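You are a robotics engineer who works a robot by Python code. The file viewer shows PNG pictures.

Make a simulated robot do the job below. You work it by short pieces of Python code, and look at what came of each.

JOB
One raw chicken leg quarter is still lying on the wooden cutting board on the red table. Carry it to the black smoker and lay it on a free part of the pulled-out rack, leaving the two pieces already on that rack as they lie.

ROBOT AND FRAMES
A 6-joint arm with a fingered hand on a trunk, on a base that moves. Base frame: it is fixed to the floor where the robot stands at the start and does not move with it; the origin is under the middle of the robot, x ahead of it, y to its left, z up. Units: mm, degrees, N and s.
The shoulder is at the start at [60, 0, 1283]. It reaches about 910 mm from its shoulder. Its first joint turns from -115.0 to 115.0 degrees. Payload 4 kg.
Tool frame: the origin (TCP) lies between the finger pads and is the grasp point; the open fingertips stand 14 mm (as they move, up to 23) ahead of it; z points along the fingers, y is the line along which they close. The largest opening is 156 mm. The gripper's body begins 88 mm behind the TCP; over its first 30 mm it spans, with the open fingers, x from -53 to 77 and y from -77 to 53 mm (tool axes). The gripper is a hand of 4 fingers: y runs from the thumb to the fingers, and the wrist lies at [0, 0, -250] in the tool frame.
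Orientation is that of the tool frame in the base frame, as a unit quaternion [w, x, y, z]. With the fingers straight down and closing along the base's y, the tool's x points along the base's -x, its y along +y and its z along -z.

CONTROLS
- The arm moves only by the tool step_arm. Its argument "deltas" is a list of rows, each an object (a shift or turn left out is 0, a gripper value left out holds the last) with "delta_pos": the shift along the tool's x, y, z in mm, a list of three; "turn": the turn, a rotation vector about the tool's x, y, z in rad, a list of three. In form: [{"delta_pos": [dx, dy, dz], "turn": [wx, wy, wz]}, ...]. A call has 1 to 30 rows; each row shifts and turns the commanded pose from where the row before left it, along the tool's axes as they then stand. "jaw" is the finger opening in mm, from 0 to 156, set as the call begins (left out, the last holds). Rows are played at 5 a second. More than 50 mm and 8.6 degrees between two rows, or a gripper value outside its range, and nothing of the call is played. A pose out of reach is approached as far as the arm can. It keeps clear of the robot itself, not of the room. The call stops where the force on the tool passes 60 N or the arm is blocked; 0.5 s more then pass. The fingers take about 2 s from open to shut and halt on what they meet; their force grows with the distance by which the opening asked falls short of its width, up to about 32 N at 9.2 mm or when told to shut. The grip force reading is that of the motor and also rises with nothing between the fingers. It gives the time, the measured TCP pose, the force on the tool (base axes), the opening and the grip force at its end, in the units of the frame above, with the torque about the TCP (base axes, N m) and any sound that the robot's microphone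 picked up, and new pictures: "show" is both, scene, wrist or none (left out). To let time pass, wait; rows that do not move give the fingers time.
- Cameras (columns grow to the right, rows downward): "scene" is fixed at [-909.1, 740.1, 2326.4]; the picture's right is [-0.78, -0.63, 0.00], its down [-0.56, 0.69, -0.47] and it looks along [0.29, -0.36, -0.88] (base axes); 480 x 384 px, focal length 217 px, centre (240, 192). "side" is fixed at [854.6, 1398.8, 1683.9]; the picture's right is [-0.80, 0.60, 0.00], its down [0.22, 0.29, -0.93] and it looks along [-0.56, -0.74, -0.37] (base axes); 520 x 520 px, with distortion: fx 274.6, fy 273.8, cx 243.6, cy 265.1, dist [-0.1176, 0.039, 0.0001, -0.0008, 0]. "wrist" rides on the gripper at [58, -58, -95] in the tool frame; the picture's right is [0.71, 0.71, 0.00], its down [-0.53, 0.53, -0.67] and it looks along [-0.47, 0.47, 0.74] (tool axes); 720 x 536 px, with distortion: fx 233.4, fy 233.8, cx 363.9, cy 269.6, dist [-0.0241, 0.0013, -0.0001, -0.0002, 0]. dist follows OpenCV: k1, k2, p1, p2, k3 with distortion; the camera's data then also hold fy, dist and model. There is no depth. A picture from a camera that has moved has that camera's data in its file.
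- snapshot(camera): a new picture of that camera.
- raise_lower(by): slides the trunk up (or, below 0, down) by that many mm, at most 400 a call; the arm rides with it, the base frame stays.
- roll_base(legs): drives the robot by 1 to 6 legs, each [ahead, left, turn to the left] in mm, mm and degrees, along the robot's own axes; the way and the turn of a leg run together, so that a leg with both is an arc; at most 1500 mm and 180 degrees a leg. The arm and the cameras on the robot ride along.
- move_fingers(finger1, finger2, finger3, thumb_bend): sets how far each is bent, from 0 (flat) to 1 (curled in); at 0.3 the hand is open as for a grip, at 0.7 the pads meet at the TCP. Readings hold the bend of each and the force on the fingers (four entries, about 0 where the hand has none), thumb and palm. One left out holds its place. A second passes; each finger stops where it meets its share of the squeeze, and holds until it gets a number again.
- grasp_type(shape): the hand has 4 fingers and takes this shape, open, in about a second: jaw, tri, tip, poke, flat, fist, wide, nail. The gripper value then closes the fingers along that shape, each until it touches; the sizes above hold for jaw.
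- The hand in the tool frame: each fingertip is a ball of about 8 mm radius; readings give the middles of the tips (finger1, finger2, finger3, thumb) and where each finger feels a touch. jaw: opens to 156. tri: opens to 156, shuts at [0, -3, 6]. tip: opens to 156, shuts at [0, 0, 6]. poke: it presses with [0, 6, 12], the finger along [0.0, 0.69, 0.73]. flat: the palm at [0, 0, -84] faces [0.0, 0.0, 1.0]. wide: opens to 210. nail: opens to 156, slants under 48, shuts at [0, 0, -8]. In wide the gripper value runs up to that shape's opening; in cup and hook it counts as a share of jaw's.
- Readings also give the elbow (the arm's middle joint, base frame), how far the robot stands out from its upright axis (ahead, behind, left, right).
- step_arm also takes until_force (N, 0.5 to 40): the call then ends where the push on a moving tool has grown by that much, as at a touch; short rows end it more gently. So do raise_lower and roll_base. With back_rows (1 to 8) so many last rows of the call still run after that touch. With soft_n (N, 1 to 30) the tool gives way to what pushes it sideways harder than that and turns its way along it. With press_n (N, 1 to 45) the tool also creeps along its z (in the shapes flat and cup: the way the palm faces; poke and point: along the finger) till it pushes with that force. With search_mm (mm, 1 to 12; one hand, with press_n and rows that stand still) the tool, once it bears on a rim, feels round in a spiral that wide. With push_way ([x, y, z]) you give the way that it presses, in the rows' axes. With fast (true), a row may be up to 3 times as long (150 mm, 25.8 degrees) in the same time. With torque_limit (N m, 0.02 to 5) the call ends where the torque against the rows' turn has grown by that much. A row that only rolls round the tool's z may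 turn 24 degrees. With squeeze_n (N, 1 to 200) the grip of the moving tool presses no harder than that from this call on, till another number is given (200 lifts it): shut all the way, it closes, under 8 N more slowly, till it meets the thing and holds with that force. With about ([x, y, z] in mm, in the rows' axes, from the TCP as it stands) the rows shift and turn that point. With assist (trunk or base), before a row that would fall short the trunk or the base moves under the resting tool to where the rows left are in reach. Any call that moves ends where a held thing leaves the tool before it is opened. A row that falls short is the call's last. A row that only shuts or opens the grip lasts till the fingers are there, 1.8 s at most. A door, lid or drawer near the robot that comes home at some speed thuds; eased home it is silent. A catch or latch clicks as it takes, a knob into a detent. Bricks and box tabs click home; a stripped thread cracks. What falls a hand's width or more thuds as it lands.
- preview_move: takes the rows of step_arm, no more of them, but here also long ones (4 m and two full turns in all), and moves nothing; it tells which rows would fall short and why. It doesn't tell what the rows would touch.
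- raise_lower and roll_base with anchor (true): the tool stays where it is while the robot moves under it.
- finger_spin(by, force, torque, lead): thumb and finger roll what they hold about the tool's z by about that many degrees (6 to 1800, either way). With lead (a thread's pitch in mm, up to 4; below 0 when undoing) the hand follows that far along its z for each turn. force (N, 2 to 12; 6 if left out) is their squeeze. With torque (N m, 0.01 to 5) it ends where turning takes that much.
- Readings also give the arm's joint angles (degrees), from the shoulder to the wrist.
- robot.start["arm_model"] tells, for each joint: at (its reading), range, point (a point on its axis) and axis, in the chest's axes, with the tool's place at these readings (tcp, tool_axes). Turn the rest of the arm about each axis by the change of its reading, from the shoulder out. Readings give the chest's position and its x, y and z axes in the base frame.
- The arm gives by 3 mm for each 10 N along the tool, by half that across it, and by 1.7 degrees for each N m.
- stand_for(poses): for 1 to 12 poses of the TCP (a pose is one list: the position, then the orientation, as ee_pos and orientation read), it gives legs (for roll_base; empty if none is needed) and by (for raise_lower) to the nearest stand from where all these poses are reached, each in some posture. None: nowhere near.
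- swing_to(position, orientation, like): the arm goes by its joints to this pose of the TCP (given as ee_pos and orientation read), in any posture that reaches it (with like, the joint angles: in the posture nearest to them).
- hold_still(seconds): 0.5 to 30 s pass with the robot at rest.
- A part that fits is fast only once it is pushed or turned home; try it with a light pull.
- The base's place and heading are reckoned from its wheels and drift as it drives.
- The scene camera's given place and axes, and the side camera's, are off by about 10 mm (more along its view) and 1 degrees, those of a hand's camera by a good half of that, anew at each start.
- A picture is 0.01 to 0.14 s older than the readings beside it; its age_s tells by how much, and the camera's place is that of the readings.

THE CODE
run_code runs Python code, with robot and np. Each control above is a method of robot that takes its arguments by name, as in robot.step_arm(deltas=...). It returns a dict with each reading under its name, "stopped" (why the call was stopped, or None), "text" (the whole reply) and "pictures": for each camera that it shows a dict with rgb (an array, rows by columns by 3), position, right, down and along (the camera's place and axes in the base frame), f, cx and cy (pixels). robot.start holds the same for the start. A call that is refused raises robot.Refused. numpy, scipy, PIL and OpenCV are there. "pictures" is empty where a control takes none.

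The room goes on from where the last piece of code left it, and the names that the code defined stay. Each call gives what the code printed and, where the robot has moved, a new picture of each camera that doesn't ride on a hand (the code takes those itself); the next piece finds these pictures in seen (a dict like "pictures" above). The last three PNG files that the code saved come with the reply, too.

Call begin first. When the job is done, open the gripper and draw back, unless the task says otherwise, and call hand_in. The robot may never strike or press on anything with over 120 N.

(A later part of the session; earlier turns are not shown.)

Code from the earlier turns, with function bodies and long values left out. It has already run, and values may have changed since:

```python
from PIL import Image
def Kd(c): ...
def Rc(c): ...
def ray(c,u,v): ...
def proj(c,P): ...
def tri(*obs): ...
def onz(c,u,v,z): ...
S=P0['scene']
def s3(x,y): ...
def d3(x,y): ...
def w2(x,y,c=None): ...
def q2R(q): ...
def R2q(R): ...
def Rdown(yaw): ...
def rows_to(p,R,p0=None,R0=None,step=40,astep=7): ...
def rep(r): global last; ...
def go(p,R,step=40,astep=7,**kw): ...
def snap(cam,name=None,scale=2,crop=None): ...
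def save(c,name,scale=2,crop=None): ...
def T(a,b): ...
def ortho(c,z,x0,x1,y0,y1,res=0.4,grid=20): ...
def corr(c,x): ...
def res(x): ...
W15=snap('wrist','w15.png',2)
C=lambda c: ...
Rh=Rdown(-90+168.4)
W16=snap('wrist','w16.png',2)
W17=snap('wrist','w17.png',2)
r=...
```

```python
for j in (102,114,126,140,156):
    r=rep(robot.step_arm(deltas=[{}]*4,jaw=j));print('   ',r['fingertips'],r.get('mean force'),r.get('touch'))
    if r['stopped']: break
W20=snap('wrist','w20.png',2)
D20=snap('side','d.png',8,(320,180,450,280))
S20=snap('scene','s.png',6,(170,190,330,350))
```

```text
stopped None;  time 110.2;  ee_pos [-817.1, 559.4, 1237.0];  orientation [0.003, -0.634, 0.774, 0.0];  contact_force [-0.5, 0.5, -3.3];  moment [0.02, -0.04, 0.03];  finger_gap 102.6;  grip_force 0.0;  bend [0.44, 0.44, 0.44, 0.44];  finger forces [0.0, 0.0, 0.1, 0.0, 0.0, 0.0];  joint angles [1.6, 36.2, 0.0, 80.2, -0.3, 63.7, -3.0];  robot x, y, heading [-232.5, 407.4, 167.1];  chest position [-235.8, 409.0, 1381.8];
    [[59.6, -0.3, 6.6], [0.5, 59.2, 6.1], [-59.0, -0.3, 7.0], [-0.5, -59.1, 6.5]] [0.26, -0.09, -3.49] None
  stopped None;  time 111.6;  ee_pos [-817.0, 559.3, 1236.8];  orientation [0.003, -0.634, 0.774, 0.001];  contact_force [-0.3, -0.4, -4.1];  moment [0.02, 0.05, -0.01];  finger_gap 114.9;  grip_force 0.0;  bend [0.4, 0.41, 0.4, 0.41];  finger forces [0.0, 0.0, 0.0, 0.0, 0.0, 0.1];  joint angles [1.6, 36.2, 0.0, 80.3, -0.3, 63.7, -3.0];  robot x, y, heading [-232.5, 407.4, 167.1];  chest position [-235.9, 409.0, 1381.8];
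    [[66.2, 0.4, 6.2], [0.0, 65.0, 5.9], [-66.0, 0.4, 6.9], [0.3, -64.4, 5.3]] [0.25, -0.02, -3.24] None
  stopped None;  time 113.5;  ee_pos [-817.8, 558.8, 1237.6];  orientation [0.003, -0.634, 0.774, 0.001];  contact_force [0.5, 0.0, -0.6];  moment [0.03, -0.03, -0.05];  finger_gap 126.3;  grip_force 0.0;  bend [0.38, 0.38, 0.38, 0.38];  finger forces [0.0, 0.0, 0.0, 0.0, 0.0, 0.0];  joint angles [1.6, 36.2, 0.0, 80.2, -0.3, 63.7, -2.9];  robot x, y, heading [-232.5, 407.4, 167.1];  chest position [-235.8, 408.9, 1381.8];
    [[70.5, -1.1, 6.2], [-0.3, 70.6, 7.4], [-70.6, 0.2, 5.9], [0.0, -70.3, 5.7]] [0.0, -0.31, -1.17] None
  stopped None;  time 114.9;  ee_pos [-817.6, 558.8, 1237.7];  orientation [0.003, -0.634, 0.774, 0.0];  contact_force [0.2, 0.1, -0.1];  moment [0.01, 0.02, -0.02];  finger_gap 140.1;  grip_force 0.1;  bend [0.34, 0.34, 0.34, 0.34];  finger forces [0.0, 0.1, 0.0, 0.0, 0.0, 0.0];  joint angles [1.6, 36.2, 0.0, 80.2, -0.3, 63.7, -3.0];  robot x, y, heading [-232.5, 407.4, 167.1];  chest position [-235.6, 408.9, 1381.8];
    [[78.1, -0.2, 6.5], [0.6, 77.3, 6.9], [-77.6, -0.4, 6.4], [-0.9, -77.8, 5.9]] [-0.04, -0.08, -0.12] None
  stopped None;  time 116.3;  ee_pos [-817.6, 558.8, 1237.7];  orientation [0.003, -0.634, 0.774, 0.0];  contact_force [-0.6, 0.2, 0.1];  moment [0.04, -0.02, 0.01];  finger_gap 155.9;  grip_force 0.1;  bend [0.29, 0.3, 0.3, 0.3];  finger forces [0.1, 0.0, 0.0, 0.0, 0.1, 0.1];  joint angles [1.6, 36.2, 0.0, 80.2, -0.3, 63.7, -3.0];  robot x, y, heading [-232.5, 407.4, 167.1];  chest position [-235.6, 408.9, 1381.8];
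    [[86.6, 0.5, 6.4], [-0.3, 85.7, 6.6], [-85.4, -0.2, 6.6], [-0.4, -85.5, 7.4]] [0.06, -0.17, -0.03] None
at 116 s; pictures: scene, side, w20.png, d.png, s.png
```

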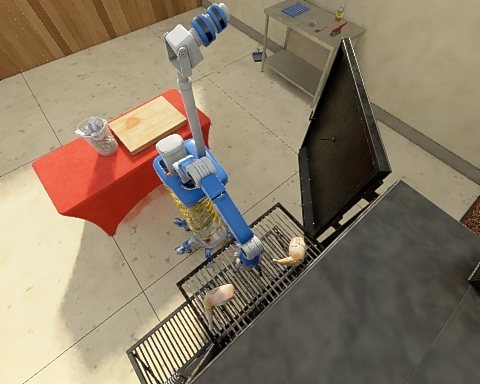

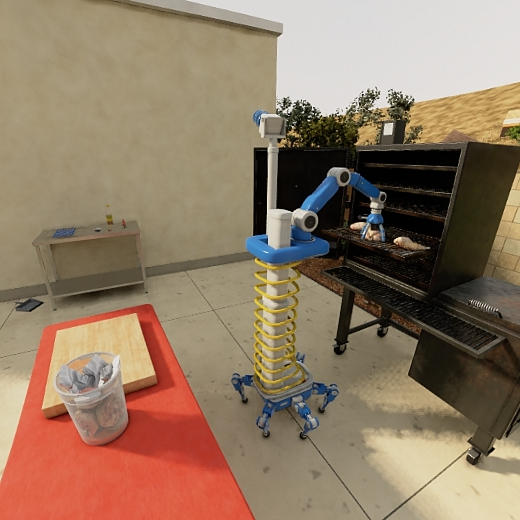

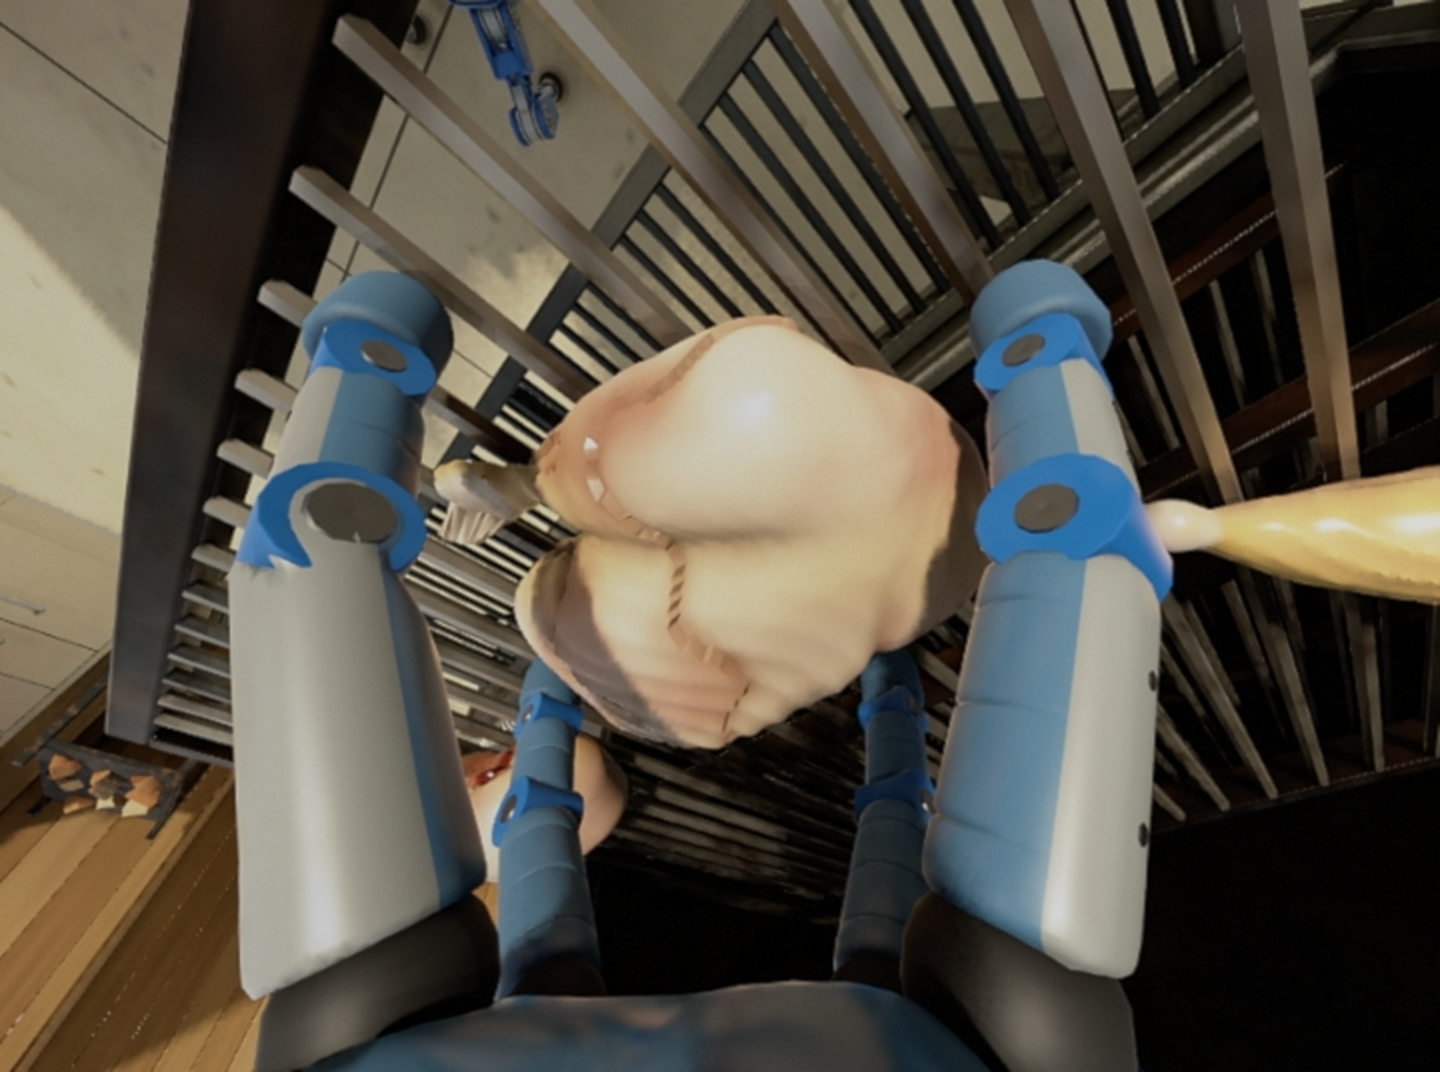

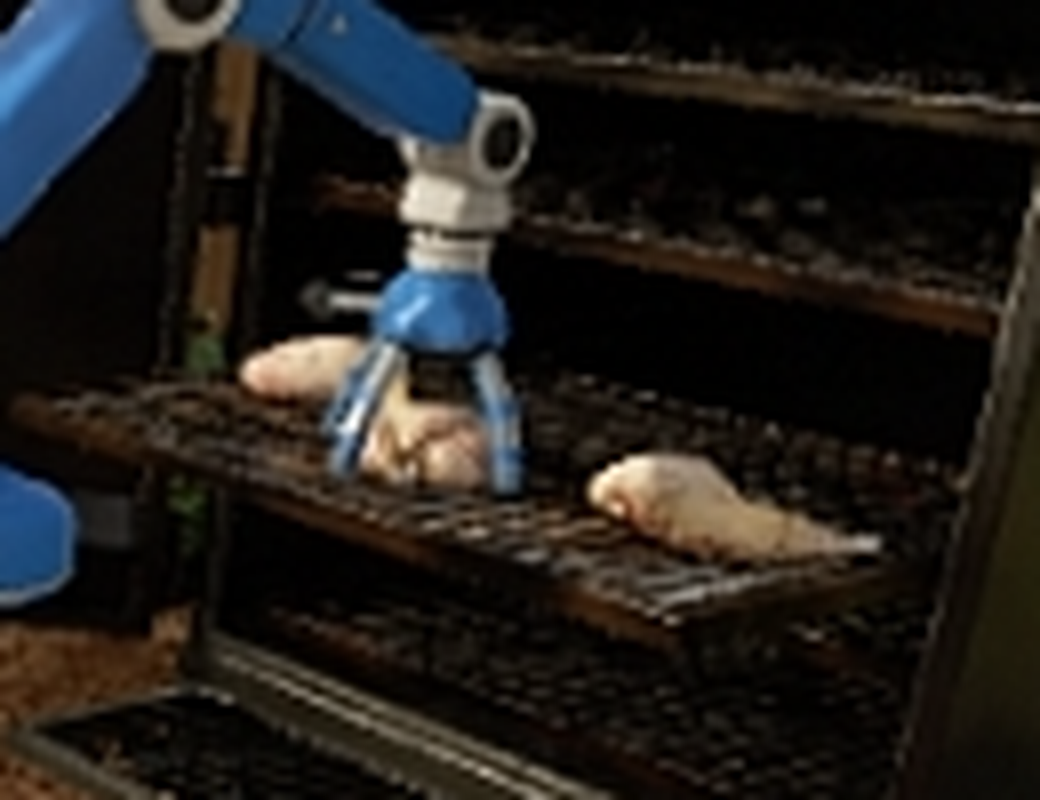

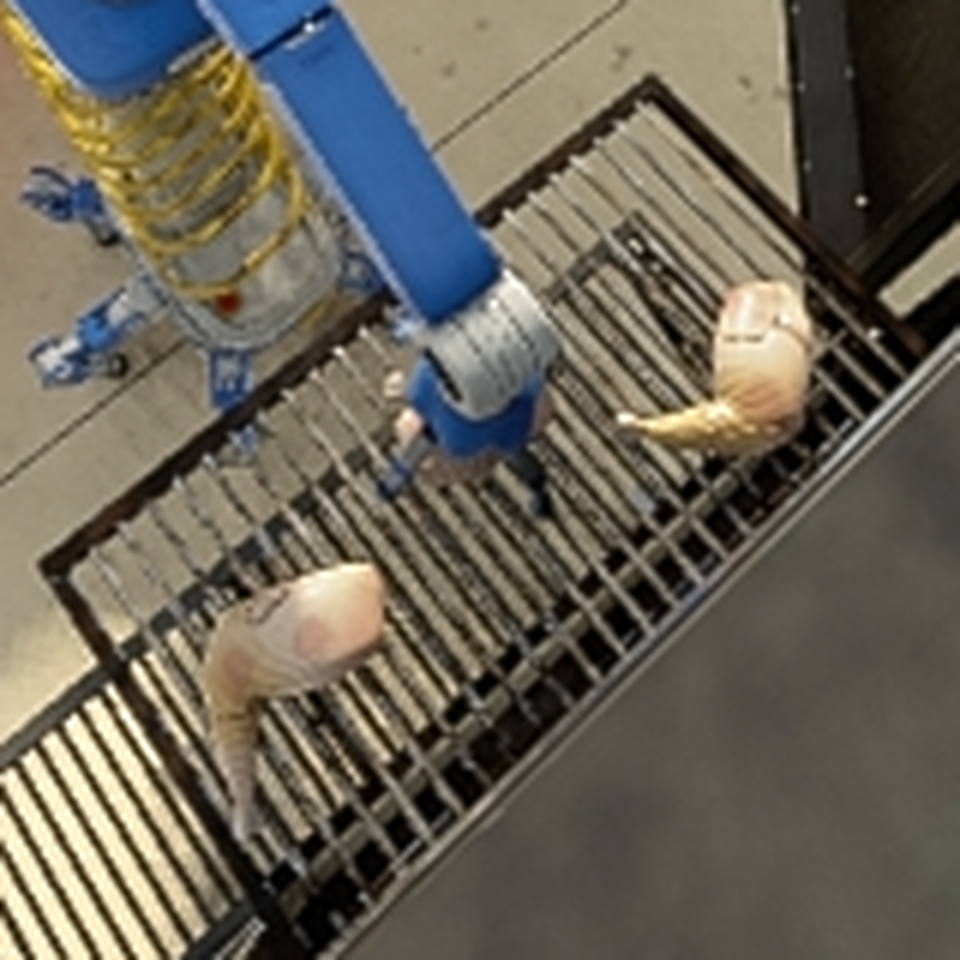

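```python
r=rep(robot.step_arm(deltas=[{'delta_pos':[0,0,-5]}]*22,until_force=3))
W21=snap('wrist','w21.png',2)
D21=snap('side','d.png',8,(320,180,450,280))
```

```text
stopped None;  time 121.1;  ee_pos [-817.7, 558.2, 1349.1];  orientation [0.002, -0.634, 0.774, 0.001];  contact_force [-0.7, -0.2, -0.4];  moment [0.06, -0.01, -0.02];  finger_gap 155.9;  grip_force 0.0;  bend [0.29, 0.3, 0.3, 0.3];  finger forces [0.1, 0.0, 0.0, 0.1, 0.0, 0.1];  joint angles [1.6, 31.1, 0.0, 69.6, -0.2, 79.5, -3.0];  robot x, y, heading [-232.5, 407.4, 167.1];  chest position [-235.5, 408.9, 1381.8];
at 121 s; pictures: scene, side, w21.png, d.png
```

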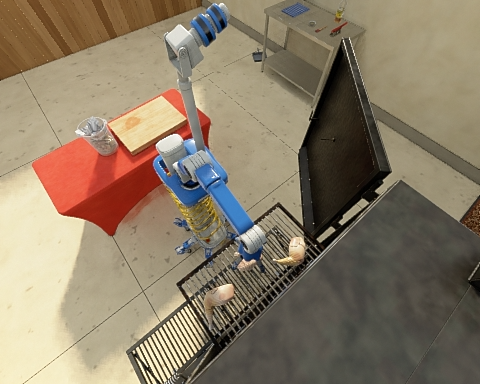

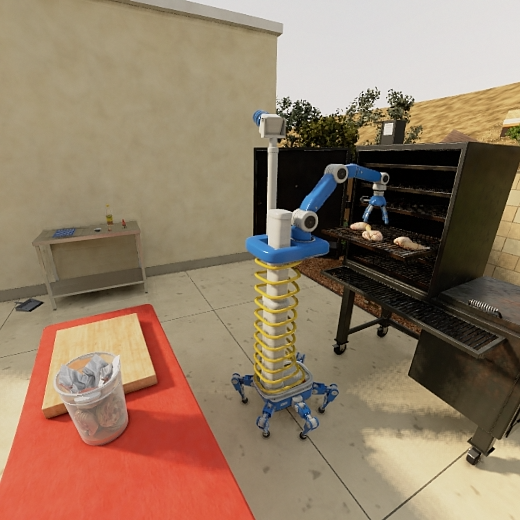

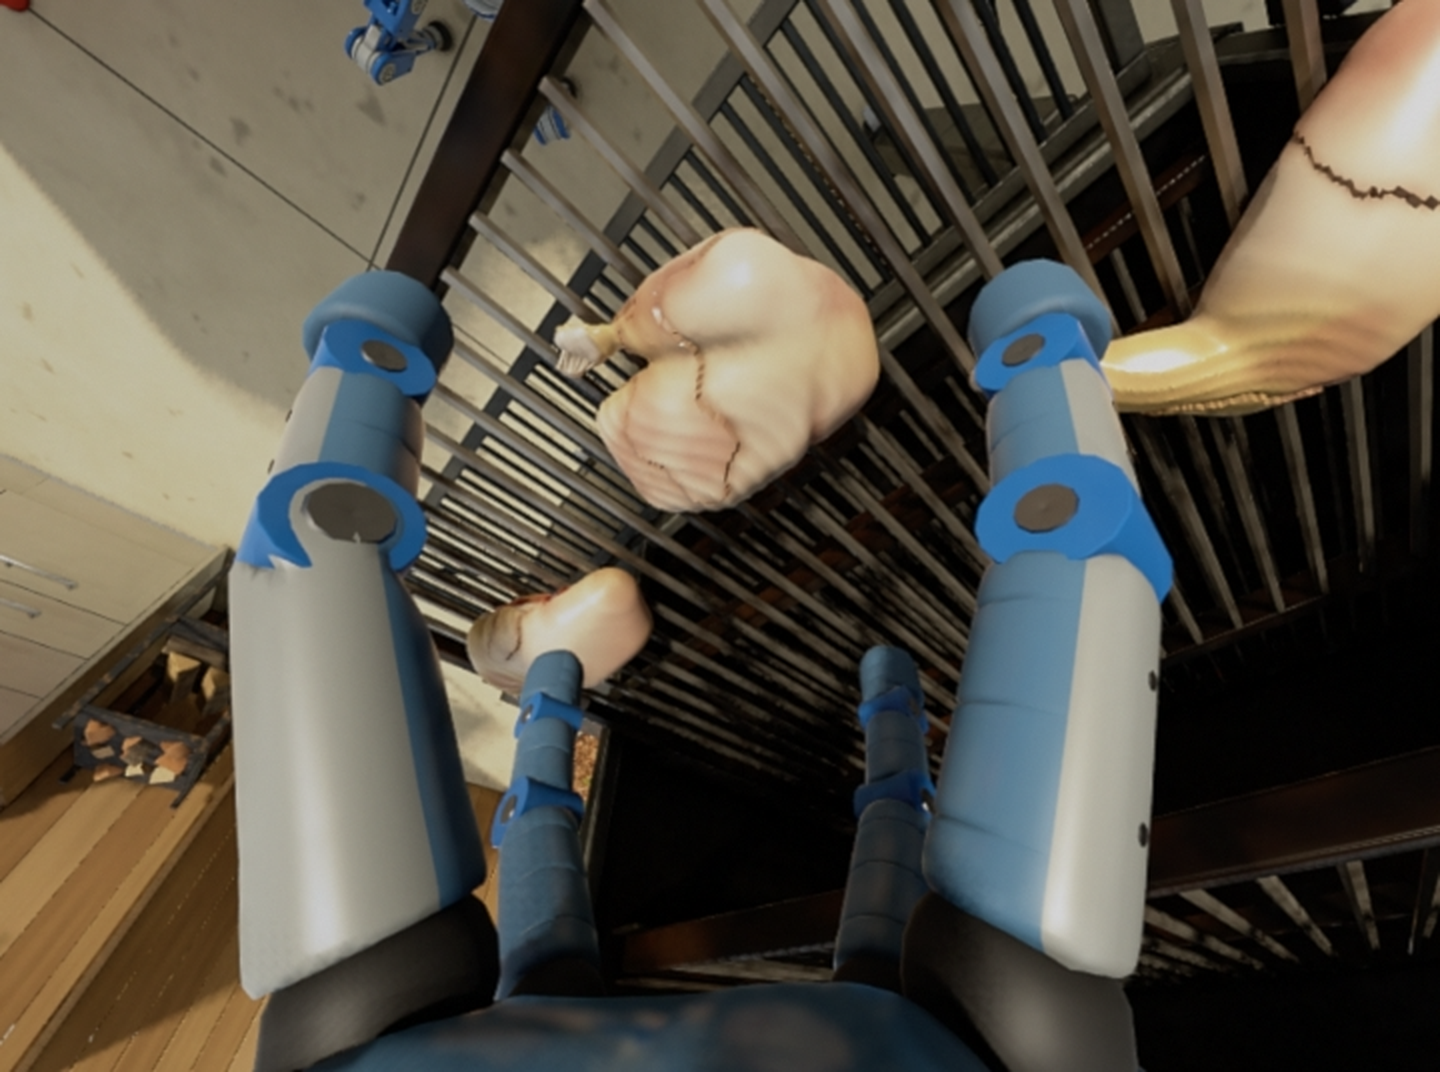

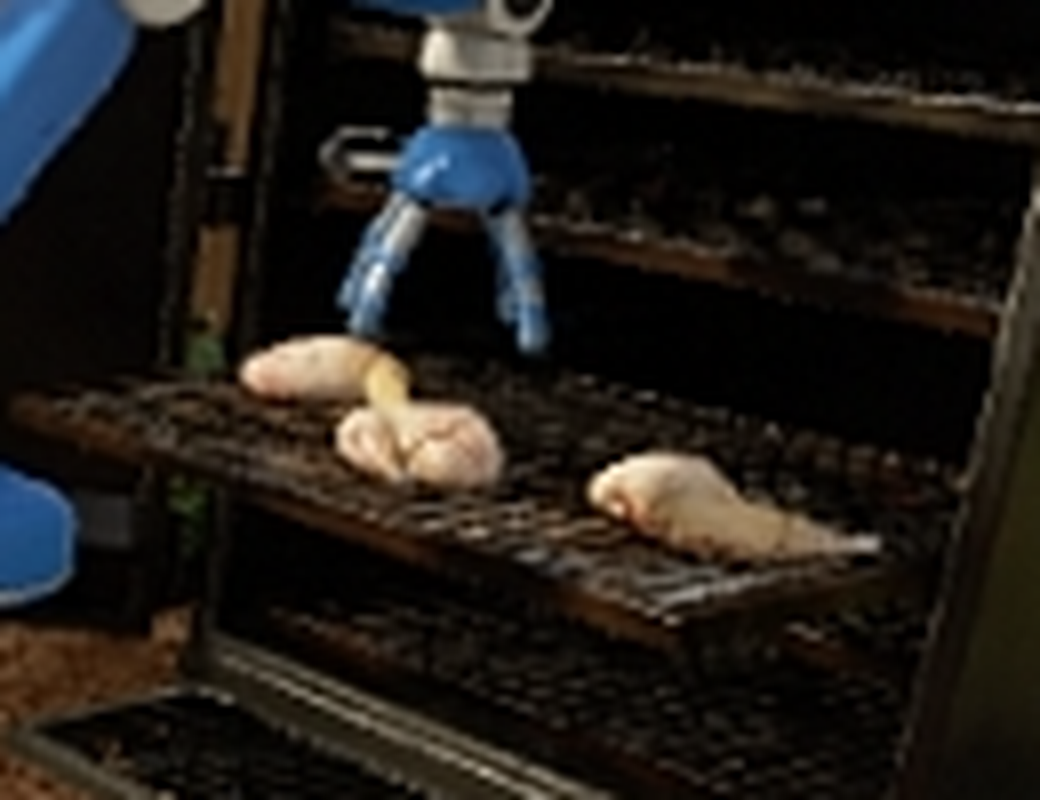

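```python
r=go([-690,525,1420],Rh,step=25)
r=rep(robot.roll_base(legs=[[-150,0,0]]))
Sa=snap('scene')
r=rep(robot.hold_still(seconds=5))
Sb=snap('scene');Db=snap('side','d.png',6,(310,170,470,300))
cr=lambda c,b,s:np.array(Image.fromarray(c['rgb']).crop(b).resize(((b[2]-b[0])*s,(b[3]-b[1])*s),Image.LANCZOS))
b=(170,190,330,350)
Image.fromarray(np.hstack([cr(c,b,4) for c in (S,Sa,Sb)])).save('cmp.png')
b=(25,70,200,200)
Image.fromarray(np.hstack([cr(c,b,4) for c in (S,Sb)])).save('cmp2.png')
```

```text
stopped None;  time 123.6;  ee_pos [-690.4, 526.6, 1420.4];  orientation [0.0, -0.631, 0.776, 0.0];  contact_force [-0.5, -0.5, -0.8];  moment [0.03, 0.0, 0.0];  finger_gap 155.9;  grip_force 0.0;  bend [0.29, 0.3, 0.3, 0.3];  finger forces [0.1, 0.1, 0.0, 0.0, 0.0, 0.0];  joint angles [1.6, 3.8, 0.0, 95.2, 0.0, 80.9, -2.7];  robot x, y, heading [-232.5, 407.4, 167.1];  chest position [-236.8, 410.6, 1381.3];
  stopped None;  time 126.8;  ee_pos [-542.0, 492.1, 1419.7];  orientation [-0.001, -0.631, 0.776, 0.0];  contact_force [0.5, -1.0, 0.6];  moment [0.01, -0.01, 0.01];  finger_gap 155.9;  grip_force 0.1;  bend [0.29, 0.3, 0.3, 0.3];  finger forces [0.0, 0.0, 0.1, 0.0, 0.1, 0.0];  joint angles [1.7, 3.7, 0.0, 95.3, 0.1, 81.0, -2.7];  robot x, y, heading [-89.5, 377.5, 167.0];  chest position [-90.8, 376.6, 1380.4];
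  stopped None;  time 131.8;  ee_pos [-541.0, 491.3, 1420.9];  orientation [-0.001, -0.631, 0.776, 0.001];  contact_force [0.3, 0.6, 0.4];  moment [-0.01, -0.02, 0.01];  finger_gap 155.9;  grip_force 0.0;  bend [0.29, 0.3, 0.3, 0.3];  finger forces [0.0, 0.0, 0.1, 0.1, 0.0, 0.0];  joint angles [1.7, 3.7, 0.0, 95.3, 0.0, 81.0, -2.7];  robot x, y, heading [-89.4, 377.4, 167.0];  chest position [-87.6, 376.1, 1382.5];
at 132 s; pictures: scene, side, d.png, cmp.png, cmp2.png
```

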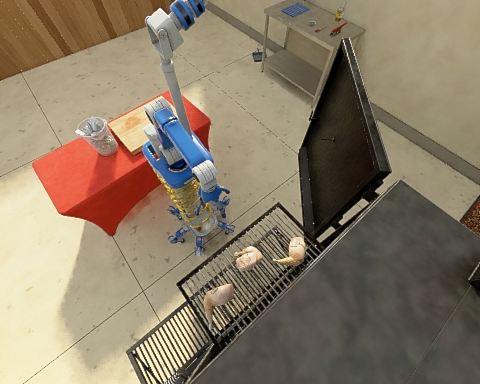

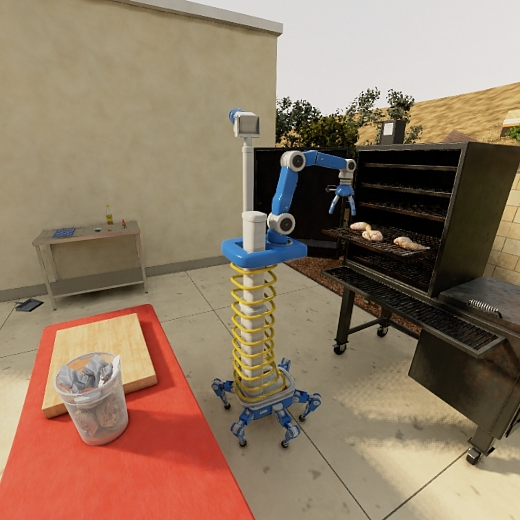

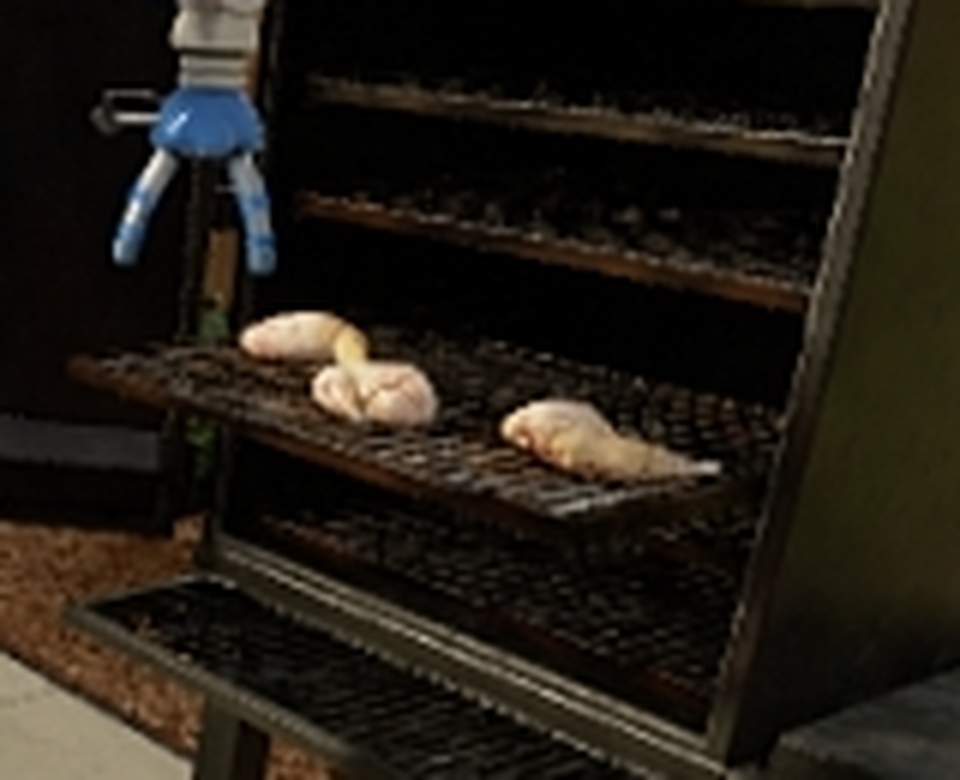

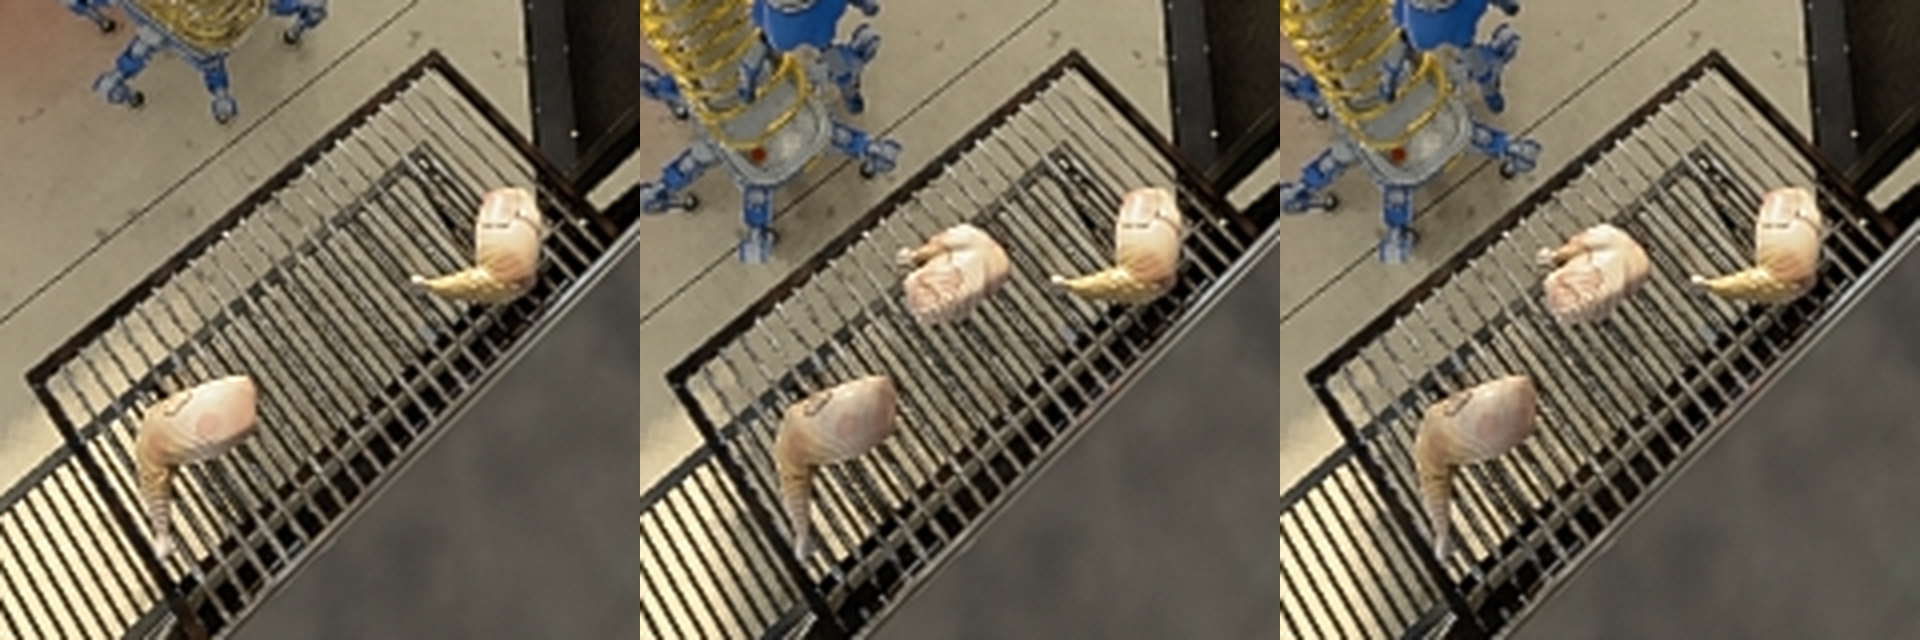

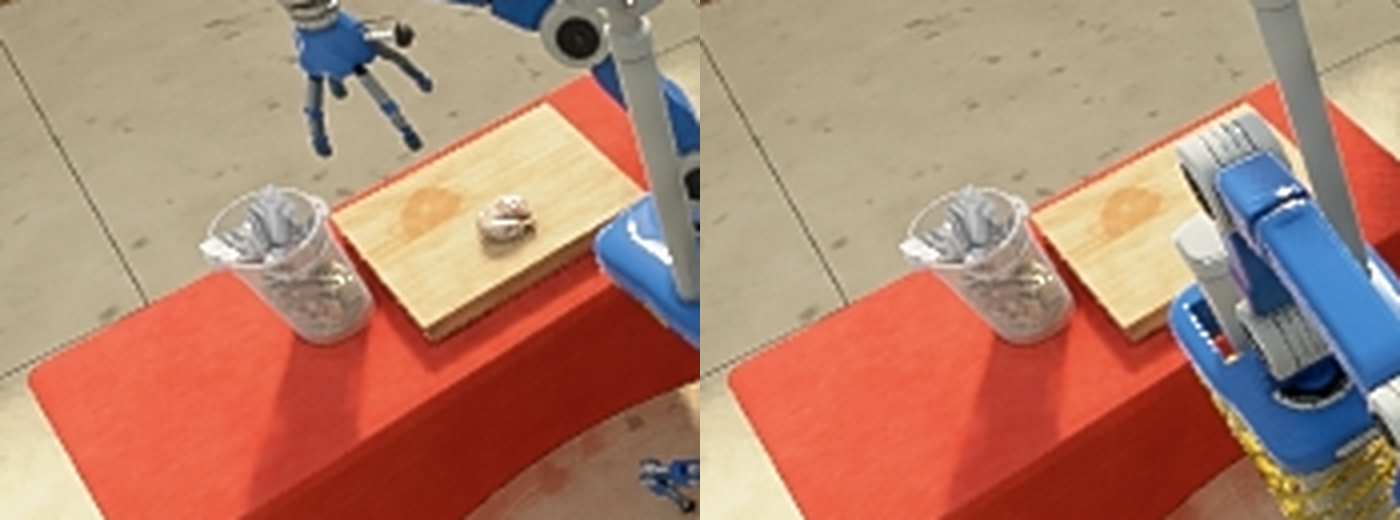

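Request:
hand_in()

```text
Handed in.
```

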